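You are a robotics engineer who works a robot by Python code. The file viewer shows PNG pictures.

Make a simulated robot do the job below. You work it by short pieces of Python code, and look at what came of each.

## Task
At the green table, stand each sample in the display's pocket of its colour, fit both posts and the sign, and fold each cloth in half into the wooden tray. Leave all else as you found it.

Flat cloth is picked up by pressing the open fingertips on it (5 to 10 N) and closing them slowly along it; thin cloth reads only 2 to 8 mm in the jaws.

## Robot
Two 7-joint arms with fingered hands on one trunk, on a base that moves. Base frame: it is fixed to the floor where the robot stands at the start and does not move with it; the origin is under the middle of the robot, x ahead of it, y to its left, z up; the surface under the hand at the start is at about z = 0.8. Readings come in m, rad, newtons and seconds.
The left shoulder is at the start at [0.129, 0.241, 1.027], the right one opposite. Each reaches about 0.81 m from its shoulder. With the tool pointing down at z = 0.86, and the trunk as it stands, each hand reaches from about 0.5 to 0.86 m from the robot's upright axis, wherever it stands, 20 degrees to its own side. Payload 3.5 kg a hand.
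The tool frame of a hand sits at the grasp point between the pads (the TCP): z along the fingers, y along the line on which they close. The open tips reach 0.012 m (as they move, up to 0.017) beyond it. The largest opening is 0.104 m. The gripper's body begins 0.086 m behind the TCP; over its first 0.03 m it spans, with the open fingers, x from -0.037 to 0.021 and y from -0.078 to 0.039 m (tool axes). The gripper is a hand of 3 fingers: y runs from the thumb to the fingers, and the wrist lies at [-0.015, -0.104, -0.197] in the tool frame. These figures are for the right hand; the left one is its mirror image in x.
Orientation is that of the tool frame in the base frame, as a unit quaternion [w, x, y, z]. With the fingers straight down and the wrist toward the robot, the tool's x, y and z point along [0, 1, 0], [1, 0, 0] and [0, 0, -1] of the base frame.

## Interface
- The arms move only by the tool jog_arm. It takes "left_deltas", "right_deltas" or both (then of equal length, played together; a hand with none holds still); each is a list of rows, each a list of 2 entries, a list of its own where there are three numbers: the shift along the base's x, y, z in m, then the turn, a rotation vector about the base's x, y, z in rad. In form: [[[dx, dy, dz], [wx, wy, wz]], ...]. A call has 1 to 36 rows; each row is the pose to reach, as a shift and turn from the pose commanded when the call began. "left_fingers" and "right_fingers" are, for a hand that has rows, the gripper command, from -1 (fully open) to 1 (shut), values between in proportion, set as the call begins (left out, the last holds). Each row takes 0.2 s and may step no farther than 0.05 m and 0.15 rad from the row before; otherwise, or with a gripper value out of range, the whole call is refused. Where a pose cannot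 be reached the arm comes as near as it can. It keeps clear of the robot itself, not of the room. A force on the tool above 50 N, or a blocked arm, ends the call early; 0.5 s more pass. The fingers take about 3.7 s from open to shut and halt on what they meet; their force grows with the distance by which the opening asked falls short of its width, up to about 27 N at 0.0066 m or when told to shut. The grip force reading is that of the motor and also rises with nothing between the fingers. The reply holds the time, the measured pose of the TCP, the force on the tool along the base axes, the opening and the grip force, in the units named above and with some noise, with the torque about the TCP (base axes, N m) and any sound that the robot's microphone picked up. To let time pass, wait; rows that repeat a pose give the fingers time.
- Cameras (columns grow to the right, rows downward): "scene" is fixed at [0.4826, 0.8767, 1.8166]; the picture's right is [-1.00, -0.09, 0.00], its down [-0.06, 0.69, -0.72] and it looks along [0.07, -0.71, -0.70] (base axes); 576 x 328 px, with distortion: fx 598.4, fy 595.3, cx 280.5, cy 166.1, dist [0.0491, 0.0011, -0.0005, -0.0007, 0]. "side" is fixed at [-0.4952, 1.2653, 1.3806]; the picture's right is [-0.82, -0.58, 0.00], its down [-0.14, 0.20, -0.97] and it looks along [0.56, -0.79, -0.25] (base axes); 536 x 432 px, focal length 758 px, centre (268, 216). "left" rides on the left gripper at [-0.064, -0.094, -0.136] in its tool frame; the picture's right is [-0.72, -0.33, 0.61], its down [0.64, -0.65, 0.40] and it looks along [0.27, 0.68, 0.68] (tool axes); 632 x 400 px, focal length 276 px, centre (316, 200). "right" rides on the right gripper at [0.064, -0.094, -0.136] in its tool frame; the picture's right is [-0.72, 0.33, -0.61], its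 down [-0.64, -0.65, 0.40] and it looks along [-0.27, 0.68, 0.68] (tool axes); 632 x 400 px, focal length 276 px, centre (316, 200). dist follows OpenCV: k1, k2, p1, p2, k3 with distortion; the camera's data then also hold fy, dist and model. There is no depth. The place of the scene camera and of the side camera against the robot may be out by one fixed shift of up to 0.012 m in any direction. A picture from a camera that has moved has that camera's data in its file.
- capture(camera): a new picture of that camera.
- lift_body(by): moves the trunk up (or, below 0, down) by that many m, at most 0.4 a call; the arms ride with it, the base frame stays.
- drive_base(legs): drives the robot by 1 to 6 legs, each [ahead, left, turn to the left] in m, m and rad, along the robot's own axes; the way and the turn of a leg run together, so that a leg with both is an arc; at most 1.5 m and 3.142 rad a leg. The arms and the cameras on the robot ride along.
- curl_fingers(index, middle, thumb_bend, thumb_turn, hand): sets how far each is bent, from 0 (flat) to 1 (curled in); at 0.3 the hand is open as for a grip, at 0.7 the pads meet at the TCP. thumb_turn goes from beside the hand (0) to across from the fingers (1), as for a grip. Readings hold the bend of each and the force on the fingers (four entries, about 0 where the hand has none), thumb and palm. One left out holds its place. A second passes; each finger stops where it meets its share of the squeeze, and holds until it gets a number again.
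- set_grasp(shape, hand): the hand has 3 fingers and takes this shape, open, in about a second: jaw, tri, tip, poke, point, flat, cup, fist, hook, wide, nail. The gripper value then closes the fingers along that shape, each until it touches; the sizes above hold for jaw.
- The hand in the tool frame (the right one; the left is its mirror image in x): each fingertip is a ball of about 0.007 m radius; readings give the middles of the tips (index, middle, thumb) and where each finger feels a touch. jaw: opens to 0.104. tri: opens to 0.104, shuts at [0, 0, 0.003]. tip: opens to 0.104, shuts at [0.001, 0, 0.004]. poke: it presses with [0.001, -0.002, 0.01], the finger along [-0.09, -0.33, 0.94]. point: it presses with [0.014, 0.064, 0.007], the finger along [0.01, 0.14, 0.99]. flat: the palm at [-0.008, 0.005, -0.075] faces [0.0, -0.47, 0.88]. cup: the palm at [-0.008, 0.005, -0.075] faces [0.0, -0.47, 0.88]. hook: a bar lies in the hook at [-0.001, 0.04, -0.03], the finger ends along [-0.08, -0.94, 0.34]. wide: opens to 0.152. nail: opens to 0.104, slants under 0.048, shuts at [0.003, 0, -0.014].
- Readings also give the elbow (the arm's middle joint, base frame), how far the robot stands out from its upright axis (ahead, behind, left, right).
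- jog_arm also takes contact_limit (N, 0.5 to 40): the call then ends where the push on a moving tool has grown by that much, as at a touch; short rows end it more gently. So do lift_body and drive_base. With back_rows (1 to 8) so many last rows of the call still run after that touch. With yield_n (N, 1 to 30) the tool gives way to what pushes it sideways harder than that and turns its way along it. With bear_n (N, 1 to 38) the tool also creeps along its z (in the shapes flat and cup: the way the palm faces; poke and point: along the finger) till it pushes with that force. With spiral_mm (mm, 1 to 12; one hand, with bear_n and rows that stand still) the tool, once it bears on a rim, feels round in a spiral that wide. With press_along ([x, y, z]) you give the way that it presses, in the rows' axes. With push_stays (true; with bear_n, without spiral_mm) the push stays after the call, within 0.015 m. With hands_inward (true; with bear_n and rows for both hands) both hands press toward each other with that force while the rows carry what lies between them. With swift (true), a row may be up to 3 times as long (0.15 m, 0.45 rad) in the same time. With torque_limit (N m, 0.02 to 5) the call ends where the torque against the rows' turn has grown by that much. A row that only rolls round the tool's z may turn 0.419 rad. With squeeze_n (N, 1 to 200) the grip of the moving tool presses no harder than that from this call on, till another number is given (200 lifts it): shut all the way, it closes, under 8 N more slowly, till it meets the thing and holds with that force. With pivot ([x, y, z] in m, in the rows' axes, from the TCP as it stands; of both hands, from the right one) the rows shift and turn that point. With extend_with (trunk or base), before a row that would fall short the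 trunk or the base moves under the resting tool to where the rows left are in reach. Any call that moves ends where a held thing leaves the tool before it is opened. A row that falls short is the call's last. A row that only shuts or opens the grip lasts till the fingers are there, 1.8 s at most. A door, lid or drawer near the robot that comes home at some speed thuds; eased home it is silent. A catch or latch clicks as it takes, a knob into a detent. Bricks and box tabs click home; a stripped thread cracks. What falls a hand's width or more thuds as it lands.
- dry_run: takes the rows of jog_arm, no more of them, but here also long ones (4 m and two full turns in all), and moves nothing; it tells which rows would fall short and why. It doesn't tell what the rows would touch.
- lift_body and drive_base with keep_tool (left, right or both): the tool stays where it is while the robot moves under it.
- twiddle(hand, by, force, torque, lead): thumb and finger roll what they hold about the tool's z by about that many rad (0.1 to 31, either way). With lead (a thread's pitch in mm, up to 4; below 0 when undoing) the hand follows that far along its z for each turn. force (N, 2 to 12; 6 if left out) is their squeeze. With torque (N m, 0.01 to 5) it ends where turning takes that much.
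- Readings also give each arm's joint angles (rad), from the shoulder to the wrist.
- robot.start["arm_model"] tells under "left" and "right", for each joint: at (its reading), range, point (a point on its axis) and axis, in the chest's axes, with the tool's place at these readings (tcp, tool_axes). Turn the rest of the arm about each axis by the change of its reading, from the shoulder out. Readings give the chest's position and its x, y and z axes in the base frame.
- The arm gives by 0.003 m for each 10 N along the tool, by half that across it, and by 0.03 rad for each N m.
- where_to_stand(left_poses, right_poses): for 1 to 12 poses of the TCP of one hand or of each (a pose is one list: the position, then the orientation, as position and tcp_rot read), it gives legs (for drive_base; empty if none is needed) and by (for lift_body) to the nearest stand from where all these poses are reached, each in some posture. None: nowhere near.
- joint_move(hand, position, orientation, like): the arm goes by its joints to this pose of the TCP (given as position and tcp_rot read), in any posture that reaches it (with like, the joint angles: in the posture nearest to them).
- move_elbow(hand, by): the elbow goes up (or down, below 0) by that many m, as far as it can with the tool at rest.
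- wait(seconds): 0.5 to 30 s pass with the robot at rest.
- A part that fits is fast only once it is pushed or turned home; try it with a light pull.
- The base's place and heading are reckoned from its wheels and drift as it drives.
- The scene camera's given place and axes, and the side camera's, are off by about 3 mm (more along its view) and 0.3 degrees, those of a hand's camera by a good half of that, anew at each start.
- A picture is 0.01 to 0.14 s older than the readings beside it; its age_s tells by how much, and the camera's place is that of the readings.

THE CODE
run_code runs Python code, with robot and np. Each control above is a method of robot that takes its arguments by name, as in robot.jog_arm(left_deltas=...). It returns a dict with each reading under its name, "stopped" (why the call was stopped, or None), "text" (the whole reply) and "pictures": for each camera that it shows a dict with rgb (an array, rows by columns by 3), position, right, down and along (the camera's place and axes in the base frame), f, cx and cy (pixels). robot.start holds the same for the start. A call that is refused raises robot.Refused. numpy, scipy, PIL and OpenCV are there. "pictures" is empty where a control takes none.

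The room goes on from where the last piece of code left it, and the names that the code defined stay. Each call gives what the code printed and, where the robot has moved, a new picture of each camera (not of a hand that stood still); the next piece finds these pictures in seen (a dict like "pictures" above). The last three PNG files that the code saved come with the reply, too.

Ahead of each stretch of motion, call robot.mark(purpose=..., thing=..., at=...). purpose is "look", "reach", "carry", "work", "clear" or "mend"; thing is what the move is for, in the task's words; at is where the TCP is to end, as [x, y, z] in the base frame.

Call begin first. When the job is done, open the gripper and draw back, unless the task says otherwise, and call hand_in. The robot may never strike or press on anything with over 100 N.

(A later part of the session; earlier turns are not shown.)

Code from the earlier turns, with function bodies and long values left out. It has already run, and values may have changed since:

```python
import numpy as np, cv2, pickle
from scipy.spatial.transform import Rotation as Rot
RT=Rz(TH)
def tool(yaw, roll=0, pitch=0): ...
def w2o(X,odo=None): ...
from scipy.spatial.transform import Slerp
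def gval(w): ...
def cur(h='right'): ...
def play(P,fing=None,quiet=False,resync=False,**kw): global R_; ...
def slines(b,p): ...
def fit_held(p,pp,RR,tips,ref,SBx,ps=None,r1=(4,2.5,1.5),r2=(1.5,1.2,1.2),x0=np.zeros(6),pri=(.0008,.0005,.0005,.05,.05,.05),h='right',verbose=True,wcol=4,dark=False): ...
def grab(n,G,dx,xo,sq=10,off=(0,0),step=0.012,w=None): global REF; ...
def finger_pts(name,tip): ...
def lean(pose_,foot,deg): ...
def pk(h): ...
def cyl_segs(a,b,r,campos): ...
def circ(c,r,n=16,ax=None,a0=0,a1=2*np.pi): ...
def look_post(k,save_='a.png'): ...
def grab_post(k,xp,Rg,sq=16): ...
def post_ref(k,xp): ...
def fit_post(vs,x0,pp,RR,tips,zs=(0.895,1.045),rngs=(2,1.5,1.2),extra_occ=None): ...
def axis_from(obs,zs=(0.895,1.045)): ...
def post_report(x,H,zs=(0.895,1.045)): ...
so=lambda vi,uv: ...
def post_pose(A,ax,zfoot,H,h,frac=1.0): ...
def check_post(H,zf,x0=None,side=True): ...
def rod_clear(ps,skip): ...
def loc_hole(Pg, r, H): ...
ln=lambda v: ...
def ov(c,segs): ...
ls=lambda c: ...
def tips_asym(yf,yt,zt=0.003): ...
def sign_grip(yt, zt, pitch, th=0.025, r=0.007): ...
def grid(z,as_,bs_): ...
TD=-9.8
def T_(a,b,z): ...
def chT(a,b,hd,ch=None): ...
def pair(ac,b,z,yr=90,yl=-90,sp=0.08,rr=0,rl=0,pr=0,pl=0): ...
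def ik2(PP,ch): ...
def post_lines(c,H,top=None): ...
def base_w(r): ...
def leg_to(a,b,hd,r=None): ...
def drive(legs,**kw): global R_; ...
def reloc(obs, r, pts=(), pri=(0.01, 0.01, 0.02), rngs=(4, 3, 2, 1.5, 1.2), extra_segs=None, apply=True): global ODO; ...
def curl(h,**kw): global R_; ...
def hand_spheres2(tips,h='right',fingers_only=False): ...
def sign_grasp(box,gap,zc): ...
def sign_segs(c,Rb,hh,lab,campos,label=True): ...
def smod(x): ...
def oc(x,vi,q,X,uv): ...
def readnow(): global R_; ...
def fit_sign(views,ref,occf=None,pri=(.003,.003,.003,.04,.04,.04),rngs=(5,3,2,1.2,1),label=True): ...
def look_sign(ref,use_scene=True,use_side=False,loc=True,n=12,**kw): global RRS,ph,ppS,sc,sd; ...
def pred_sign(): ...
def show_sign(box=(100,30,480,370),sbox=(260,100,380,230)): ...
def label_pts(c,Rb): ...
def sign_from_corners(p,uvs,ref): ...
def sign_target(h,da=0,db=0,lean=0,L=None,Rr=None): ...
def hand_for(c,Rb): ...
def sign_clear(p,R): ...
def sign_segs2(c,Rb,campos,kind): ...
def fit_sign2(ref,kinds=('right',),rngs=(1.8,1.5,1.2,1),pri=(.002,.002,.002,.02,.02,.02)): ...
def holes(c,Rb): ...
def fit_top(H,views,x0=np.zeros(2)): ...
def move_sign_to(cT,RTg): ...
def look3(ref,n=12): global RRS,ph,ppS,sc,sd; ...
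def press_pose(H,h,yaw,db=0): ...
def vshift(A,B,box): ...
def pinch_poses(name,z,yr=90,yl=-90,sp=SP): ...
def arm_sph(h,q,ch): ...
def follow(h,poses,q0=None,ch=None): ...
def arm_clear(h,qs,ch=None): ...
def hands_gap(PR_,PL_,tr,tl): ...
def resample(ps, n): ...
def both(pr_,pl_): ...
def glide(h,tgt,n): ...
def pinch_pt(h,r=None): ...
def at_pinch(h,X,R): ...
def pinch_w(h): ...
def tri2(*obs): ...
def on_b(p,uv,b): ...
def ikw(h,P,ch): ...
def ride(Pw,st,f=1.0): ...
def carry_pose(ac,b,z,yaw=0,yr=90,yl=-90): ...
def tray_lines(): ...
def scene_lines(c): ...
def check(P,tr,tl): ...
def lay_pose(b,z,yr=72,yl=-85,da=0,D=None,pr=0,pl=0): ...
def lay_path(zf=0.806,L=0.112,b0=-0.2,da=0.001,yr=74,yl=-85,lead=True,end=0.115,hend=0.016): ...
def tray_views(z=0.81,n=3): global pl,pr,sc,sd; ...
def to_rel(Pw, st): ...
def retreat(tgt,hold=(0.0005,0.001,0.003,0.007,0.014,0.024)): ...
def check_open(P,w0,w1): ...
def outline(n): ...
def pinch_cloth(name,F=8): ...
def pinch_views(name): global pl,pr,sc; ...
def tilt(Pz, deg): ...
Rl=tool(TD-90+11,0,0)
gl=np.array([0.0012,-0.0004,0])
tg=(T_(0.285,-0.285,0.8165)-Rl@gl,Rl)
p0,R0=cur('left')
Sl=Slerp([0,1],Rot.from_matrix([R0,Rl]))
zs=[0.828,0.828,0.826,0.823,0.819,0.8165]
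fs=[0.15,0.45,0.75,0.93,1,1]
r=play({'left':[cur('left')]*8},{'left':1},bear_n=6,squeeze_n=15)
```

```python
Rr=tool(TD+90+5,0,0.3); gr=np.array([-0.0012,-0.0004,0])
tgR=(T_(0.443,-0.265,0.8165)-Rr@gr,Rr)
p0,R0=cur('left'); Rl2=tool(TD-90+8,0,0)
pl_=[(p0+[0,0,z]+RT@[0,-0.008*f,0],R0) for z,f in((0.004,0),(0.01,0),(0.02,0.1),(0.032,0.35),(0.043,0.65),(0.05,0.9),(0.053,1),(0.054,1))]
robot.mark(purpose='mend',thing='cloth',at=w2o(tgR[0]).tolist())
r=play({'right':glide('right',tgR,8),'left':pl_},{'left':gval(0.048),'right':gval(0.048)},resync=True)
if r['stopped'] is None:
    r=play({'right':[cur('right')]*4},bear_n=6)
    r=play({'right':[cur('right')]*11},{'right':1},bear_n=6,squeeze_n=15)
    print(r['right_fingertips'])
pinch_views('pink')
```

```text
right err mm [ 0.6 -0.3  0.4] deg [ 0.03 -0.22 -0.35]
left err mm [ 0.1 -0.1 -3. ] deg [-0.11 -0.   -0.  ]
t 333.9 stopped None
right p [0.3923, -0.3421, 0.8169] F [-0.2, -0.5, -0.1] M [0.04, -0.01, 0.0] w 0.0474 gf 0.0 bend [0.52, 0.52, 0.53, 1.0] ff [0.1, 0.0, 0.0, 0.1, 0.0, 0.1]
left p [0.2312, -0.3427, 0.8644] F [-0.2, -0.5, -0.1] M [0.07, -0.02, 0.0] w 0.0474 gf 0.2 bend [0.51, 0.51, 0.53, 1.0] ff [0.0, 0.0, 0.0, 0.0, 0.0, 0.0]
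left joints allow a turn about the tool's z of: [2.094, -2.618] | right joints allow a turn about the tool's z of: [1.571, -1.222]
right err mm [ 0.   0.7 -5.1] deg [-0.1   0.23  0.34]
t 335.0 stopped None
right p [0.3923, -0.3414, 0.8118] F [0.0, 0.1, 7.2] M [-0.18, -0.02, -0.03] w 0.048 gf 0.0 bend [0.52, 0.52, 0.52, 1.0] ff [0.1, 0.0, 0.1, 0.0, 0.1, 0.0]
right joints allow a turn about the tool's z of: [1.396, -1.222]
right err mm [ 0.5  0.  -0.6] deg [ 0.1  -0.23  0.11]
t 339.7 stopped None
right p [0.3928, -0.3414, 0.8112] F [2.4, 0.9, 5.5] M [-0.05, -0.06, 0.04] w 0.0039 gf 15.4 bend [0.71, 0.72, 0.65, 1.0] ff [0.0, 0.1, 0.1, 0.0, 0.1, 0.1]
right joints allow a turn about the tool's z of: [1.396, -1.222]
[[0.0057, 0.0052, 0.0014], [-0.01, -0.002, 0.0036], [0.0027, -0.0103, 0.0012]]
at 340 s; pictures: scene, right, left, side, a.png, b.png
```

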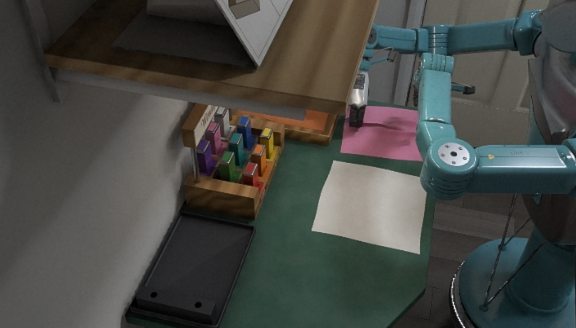

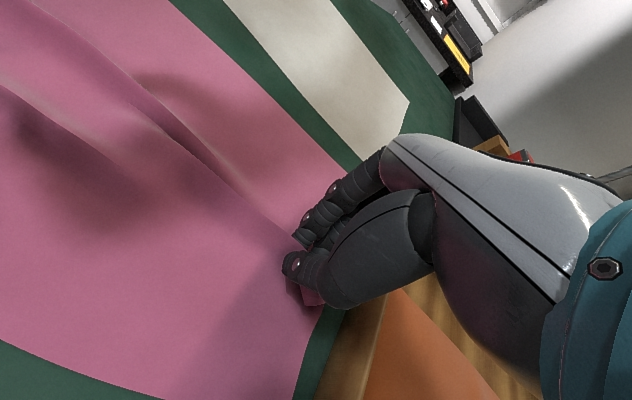

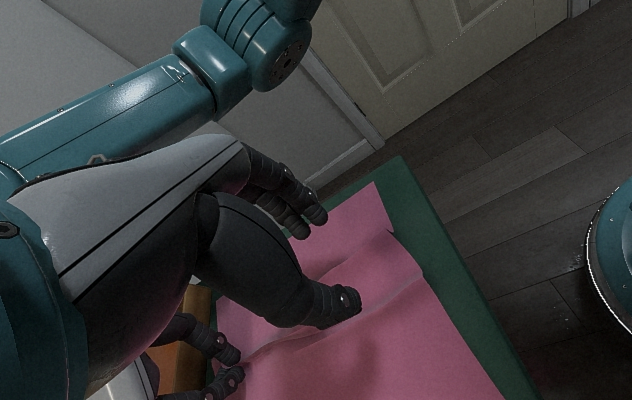

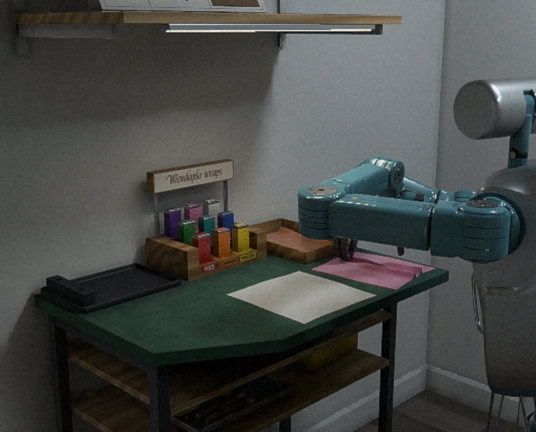

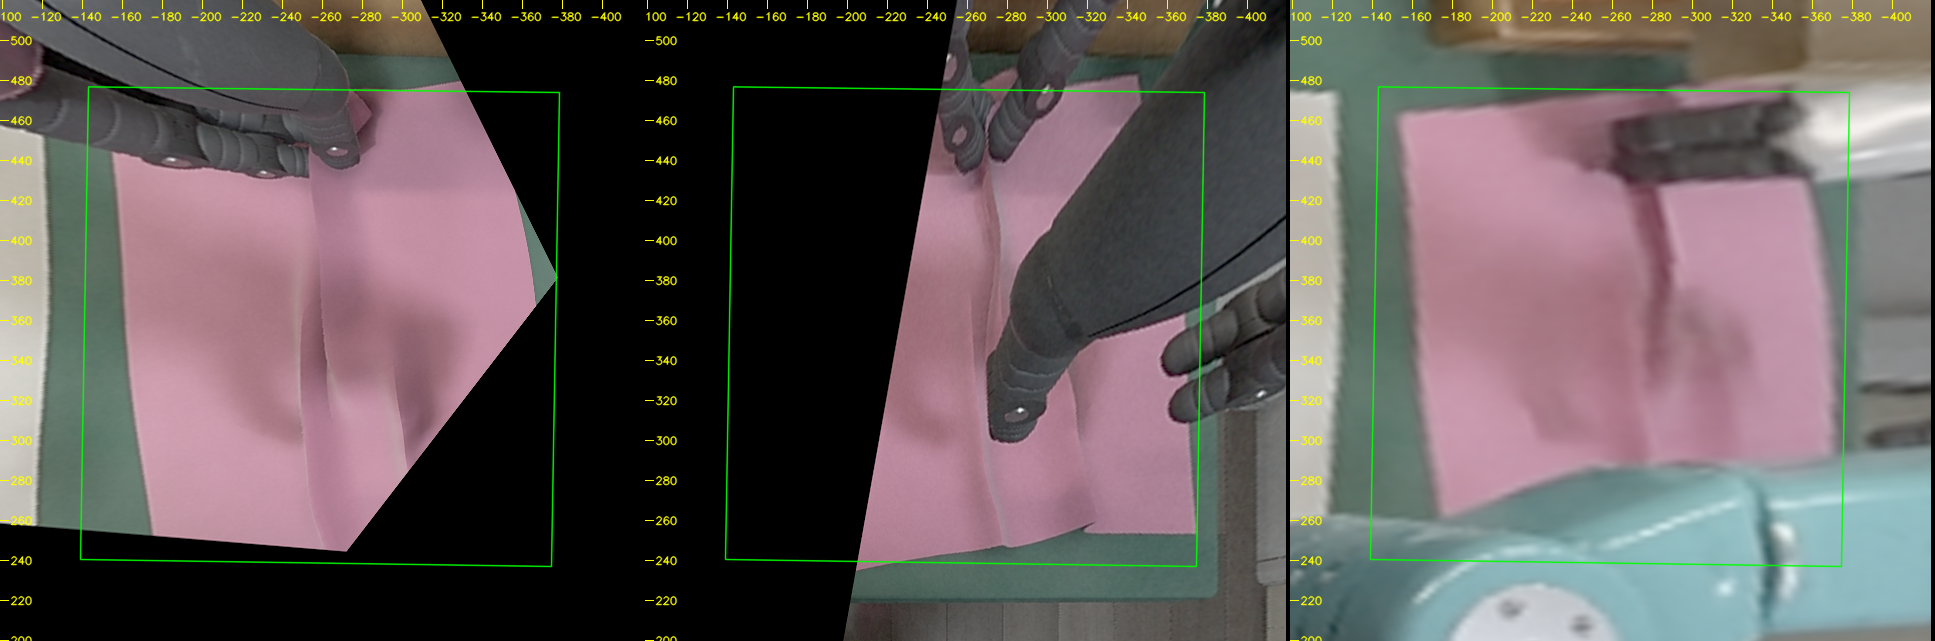

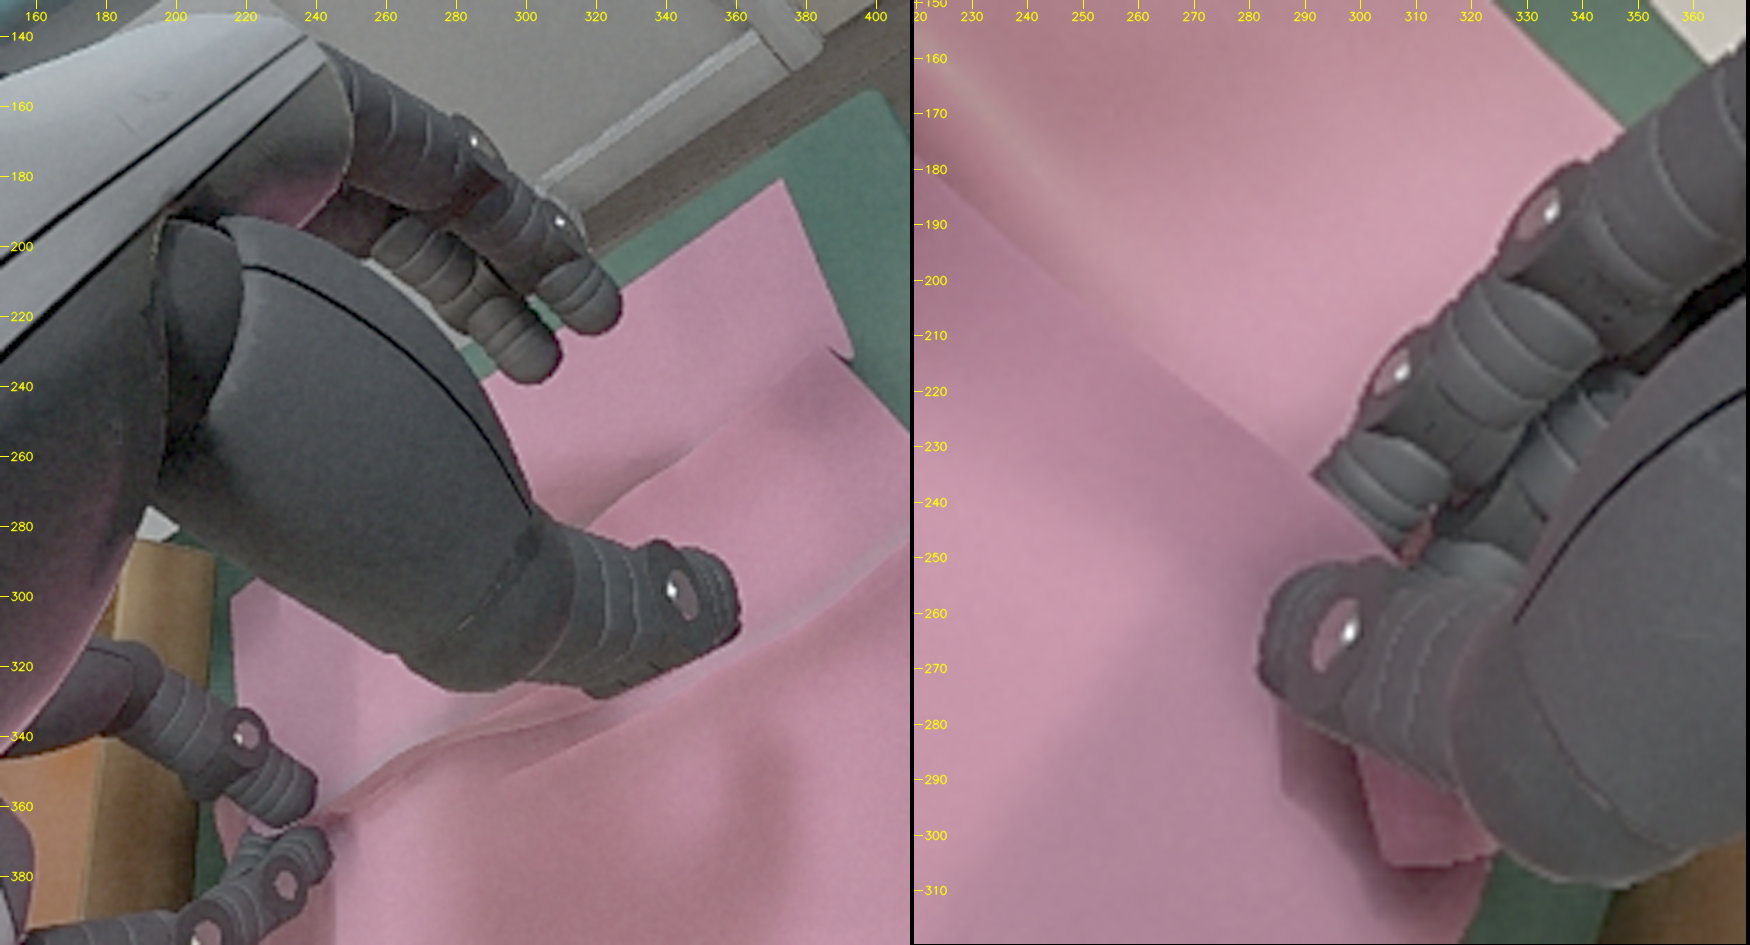

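```python
p0,R0=cur('right')
r=play({'right':[(p0+[0,0,z]+RT@[0.1*z,0,0],R0) for z in(0.004,0.01,0.018,0.027,0.036,0.043,0.047)]},resync=True)
print(r['right_fingertips']); pinch_views('pink')
```

```text
right err mm [-1.4  0.  -3.4] deg [0.02 0.46 0.12]
t 341.5 stopped None
right p [0.396, -0.3422, 0.8548] F [0.3, 0.3, -1.5] M [0.06, 0.06, 0.0] w 0.0036 gf 15.0 bend [0.71, 0.72, 0.65, 1.0] ff [0.0, 0.1, 0.0, 0.0, 0.0, 0.0]
right joints allow a turn about the tool's z of: [1.92, -1.047]
[[0.0057, 0.0052, 0.0014], [-0.01, -0.002, 0.0036], [0.0014, -0.0091, 0.0008]]
at 342 s; pictures: scene, right, side, a.png, b.png
```

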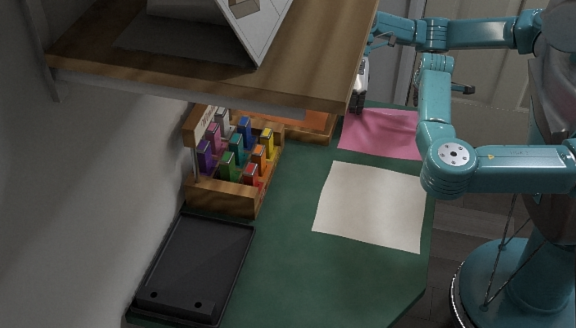

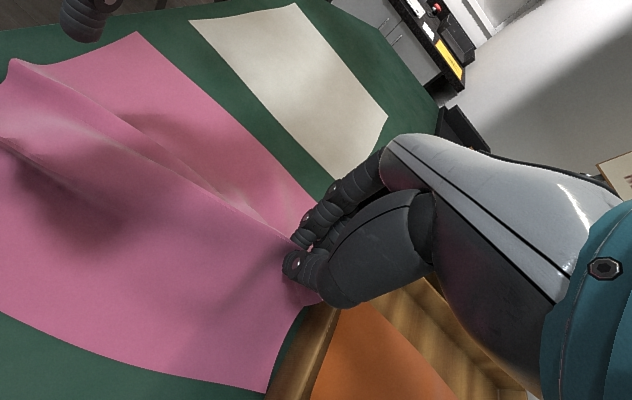

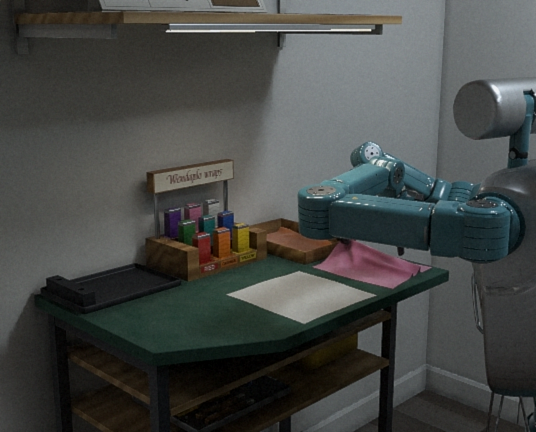

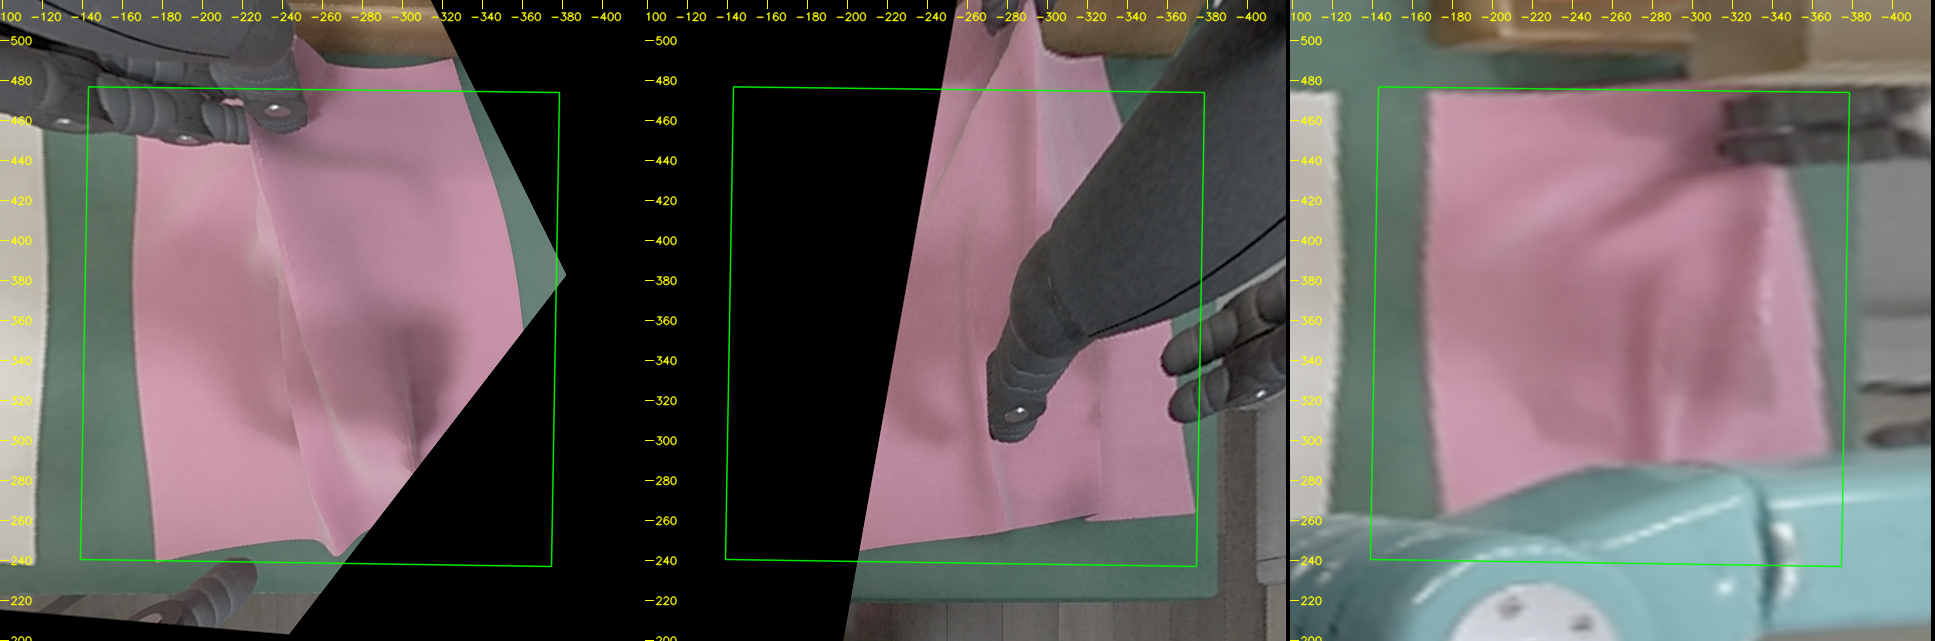

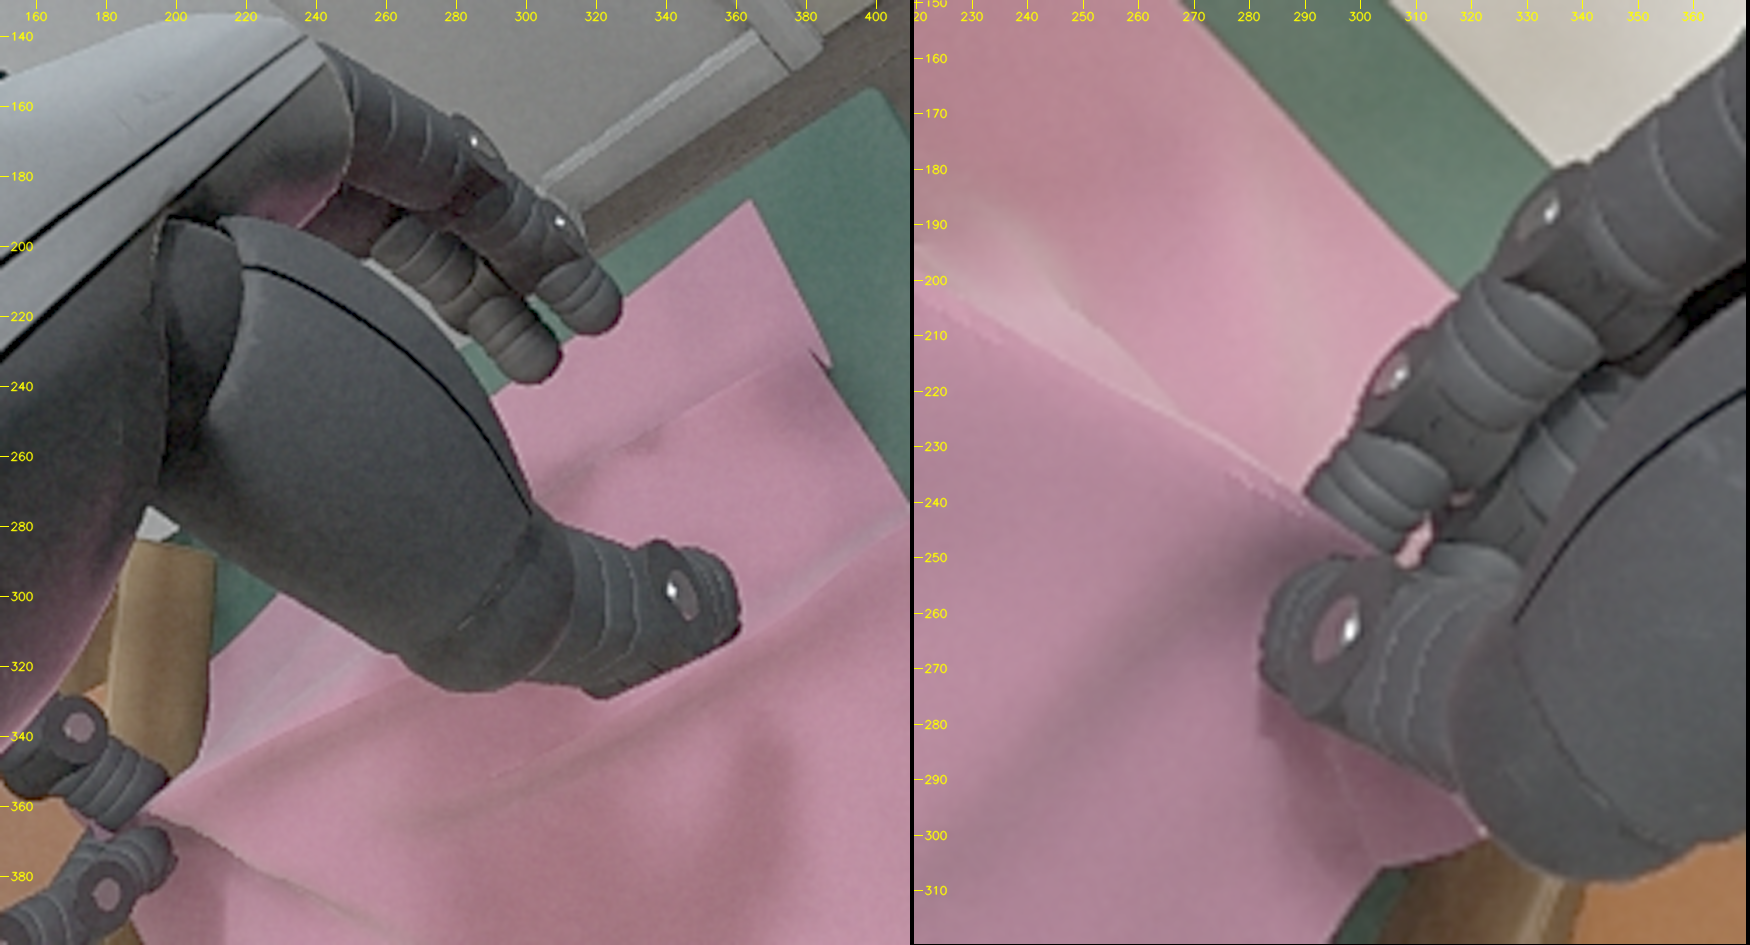

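```python
Rl=tool(TD-90+7,0,0); eb=Rl[:,1]  # tool y: from thumb to fingers
tg=(T_(0.287,-0.2955,0.8165)-Rl@gl,Rl)
r=play({'left':glide('left',tg,7)},{'left':gval(0.072)},resync=True)
r=play({'left':[cur('left')]*4},bear_n=5)
p0,R0=cur('left')
r=play({'left':[(p0+eb*d,R0) for d in(0.002,0.005,0.008,0.011,0.014,0.016,0.017,0.017)]},{'left':-1},bear_n=5)
print(r['left_fingertips']); pinch_views('pink')
```

```text
left err mm [-0.2 -0.6  0.2] deg [ 0.23 -0.01 -0.29]
t 343.6 stopped None
left p [0.2326, -0.3464, 0.8167] F [-0.5, -0.7, 0.7] M [0.16, -0.07, 0.02] w 0.075 gf 0.1 bend [0.42, 0.43, 0.41, 0.99] ff [0.0, 0.0, 0.0, 0.1, 0.0, 0.1]
left joints allow a turn about the tool's z of: [1.745, -2.618]
left err mm [-0.1  0.  -3.8] deg [0.   0.11 0.11]
t 345.3 stopped None
left p [0.2325, -0.3464, 0.8129] F [-0.5, -0.2, 1.2] M [0.0, -0.07, 0.04] w 0.0747 gf 10.9 bend [0.42, 0.43, 0.41, 0.99] ff [0.0, 0.0, 0.1, 0.1, 0.0, 0.0]
left joints allow a turn about the tool's z of: [1.745, -2.618]
left err mm [ 0.4 -0.3 -0.7] deg [-0.58 -0.21  0.  ]
t 347.4 stopped None
left p [0.232, -0.3637, 0.8122] F [-0.5, 1.5, 6.2] M [-0.23, -0.05, 0.0] w 0.1005 gf 0.1 bend [0.31, 0.31, 0.29, 0.97] ff [0.0, 0.1, 0.1, 0.1, 0.1, 0.0]
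left joints allow a turn about the tool's z of: [1.571, -2.269]
[[-0.0062, 0.0581, 0.0028], [0.0116, 0.0583, 0.0042], [-0.0002, -0.0591, 0.0003]]
at 348 s; pictures: scene, left, side, a.png, b.png
```

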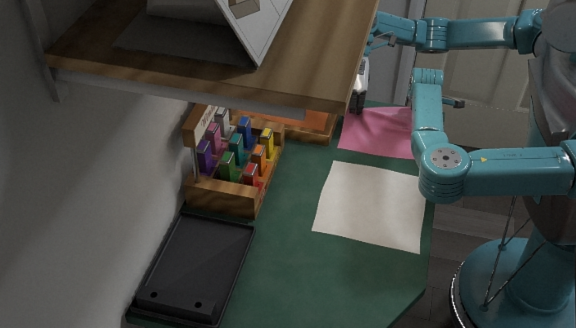

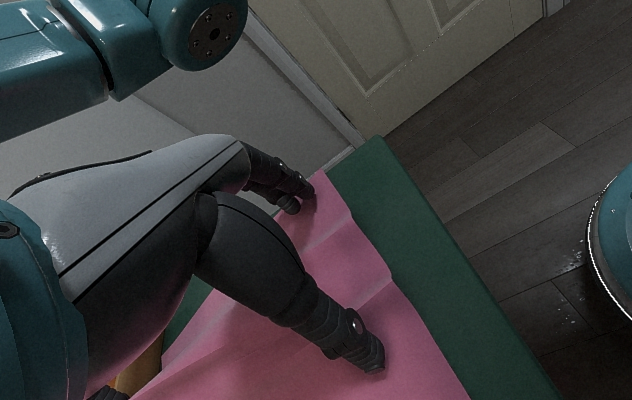

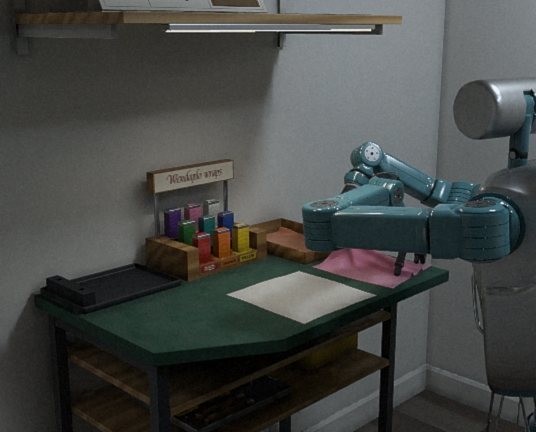

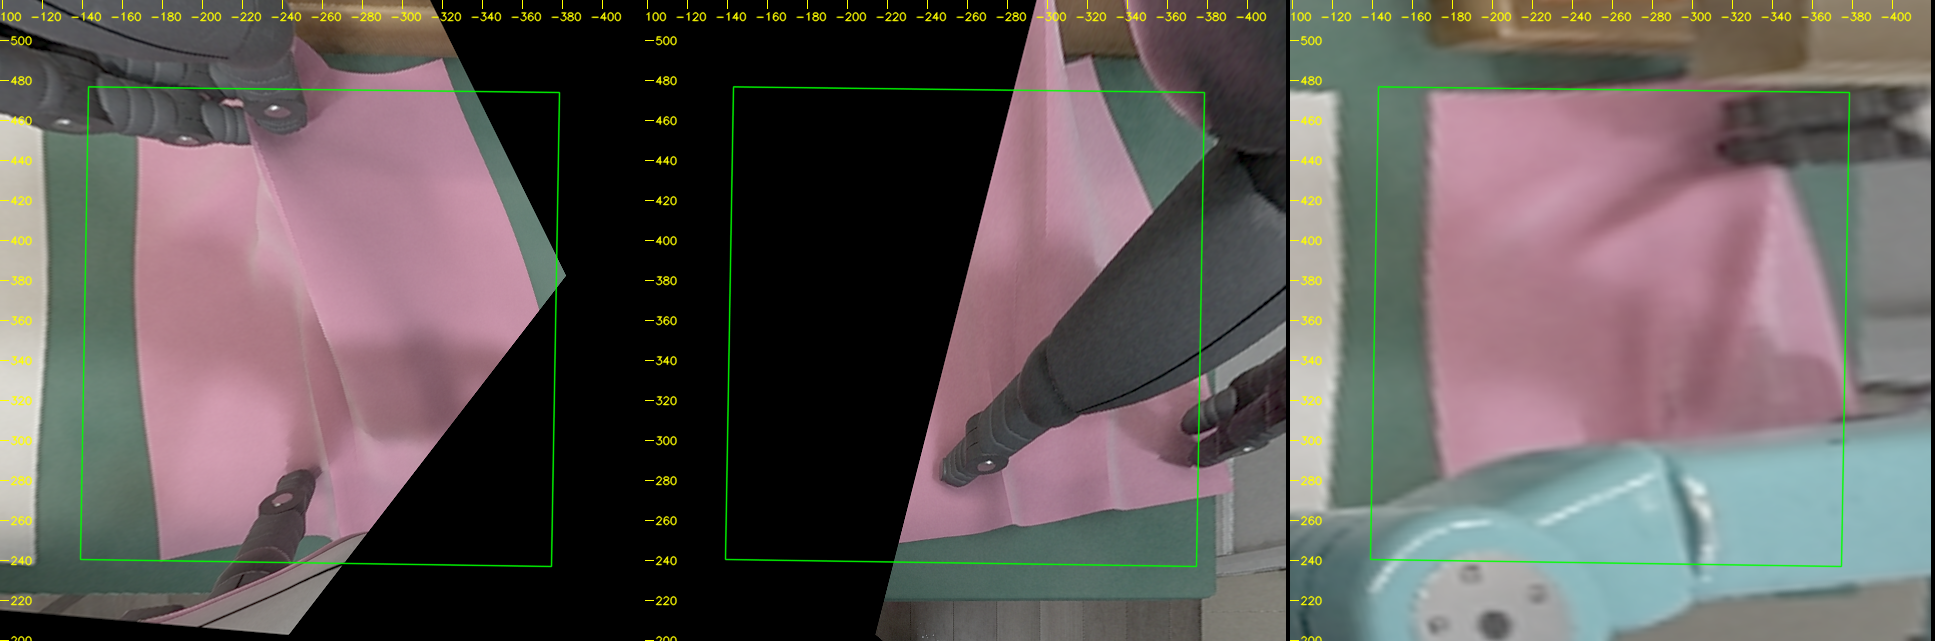

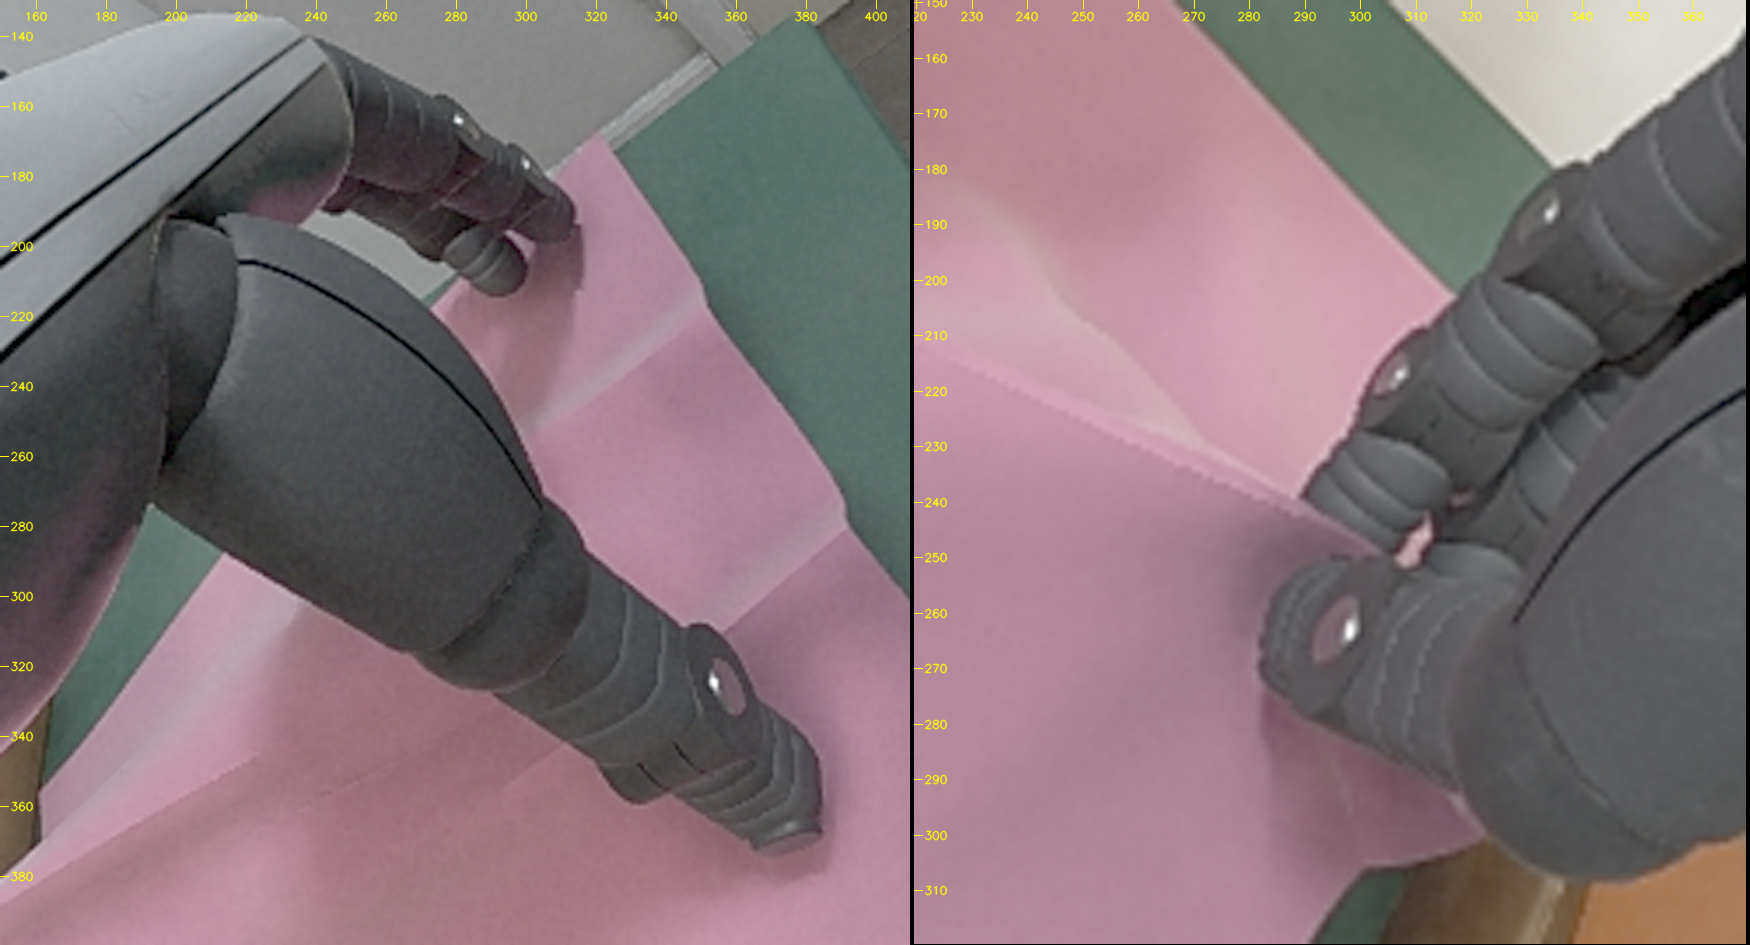

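```python
Rl=tool(TD-90+10,0,0)
tg=(T_(0.302,-0.2925,0.8185)-Rl@gl,Rl)
p0,R0=cur('left'); Sl=Slerp([0,1],Rot.from_matrix([R0,Rl]))
zs=[0.820,0.828,0.836,0.842,0.845,0.846,0.846,0.845,0.843,0.839,0.833,0.827,0.823,0.821]; fs=[0,0,0.04,0.13,0.27,0.43,0.6,0.75,0.87,0.95,1,1,1,1]
ps=[(np.r_[(p0+(tg[0]-p0)*f)[:2],z],Sl(f).as_matrix()) for f,z in zip(fs,zs)]
r=play({'left':ps[:3]},resync=False)
r=play({'left':ps[3:]},{'left':gval(0.038)},resync=True)
print(r['left_fingertips'],(cur('left')[0]@RT).round(4),tg[0]@RT); pinch_views('pink')
```

```text
left err mm [-0.4  0.9 -2.8] deg [ 0.56  0.21 -0.13]
t 349.1 stopped None
left p [0.2322, -0.3621, 0.8332] F [-0.6, -0.4, 0.1] M [0.08, -0.08, 0.03] w 0.1014 gf 0.1 bend [0.31, 0.3, 0.29, 0.97] ff [0.0, 0.0, 0.0, 0.1, 0.0, 0.0]
left joints allow a turn about the tool's z of: [1.571, -2.443]
left err mm [-0.4  0.8 -2.9] deg [ 0.46  0.34 -0.08]
t 352.0 stopped None
left p [0.2477, -0.3447, 0.8181] F [-0.3, -0.4, 0.7] M [0.11, -0.03, 0.03] w 0.0381 gf 0.0 bend [0.55, 0.55, 0.55, 1.0] ff [0.1, 0.0, 0.0, 0.0, 0.0, 0.1]
left joints allow a turn about the tool's z of: [1.571, -2.618]
[[-0.0064, 0.0253, 0.004], [0.0108, 0.0261, 0.0031], [-0.0001, -0.0265, 0.0028]] [ 0.3004 -0.2923  0.8181] [ 0.3009 -0.2931  0.8185]
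at 357 s; pictures: scene, left, side, a.png, b.png
```

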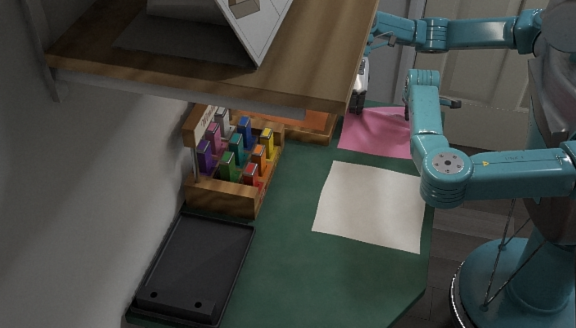

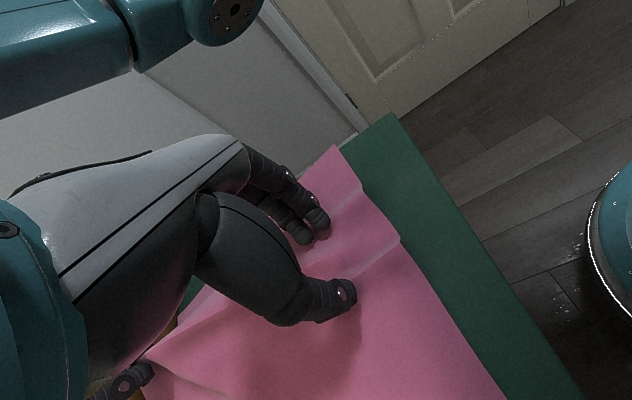

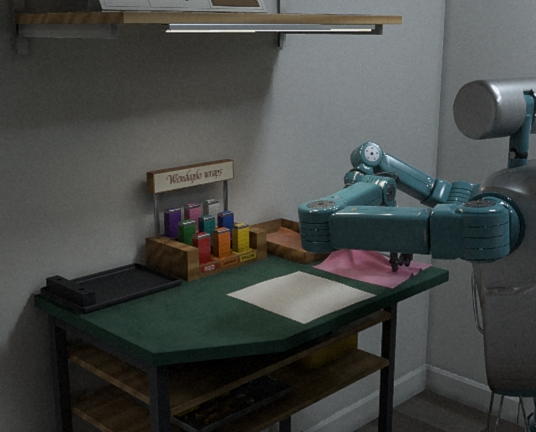

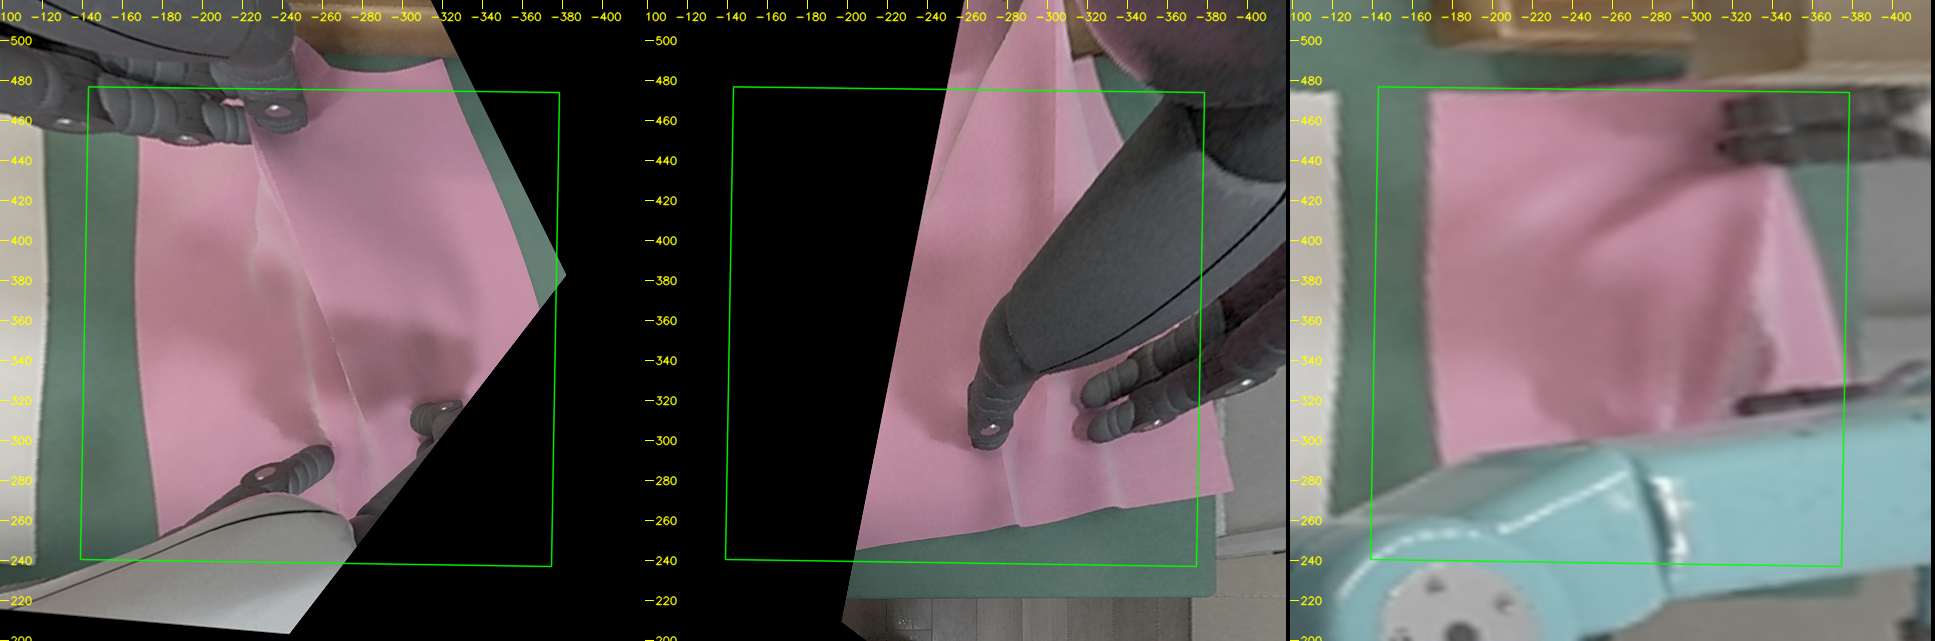

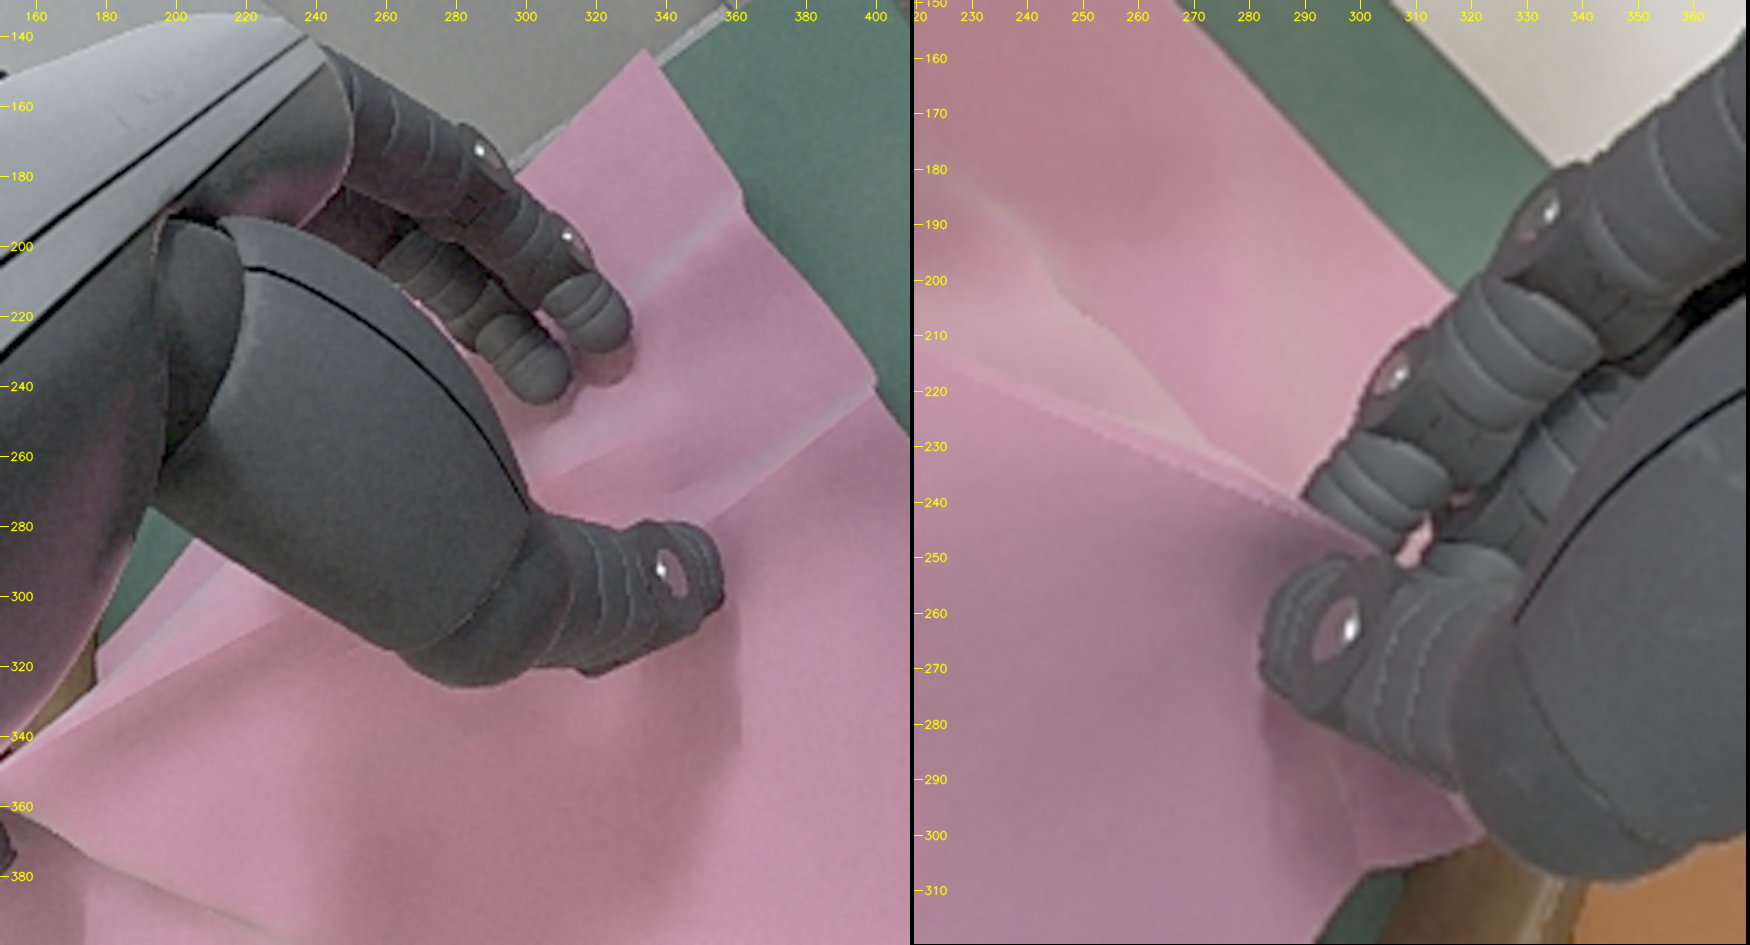

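```python
import inspect
print({h:(np.round(cur(h)[0]@RT,4)) for h in ['left','right']})
pinch_views('pink')
```

```text
{'left': array([ 0.3004, -0.2923,  0.8181]), 'right': array([ 0.446 , -0.2643,  0.8548])}
at 363 s; pictures: a.png, b.png
```

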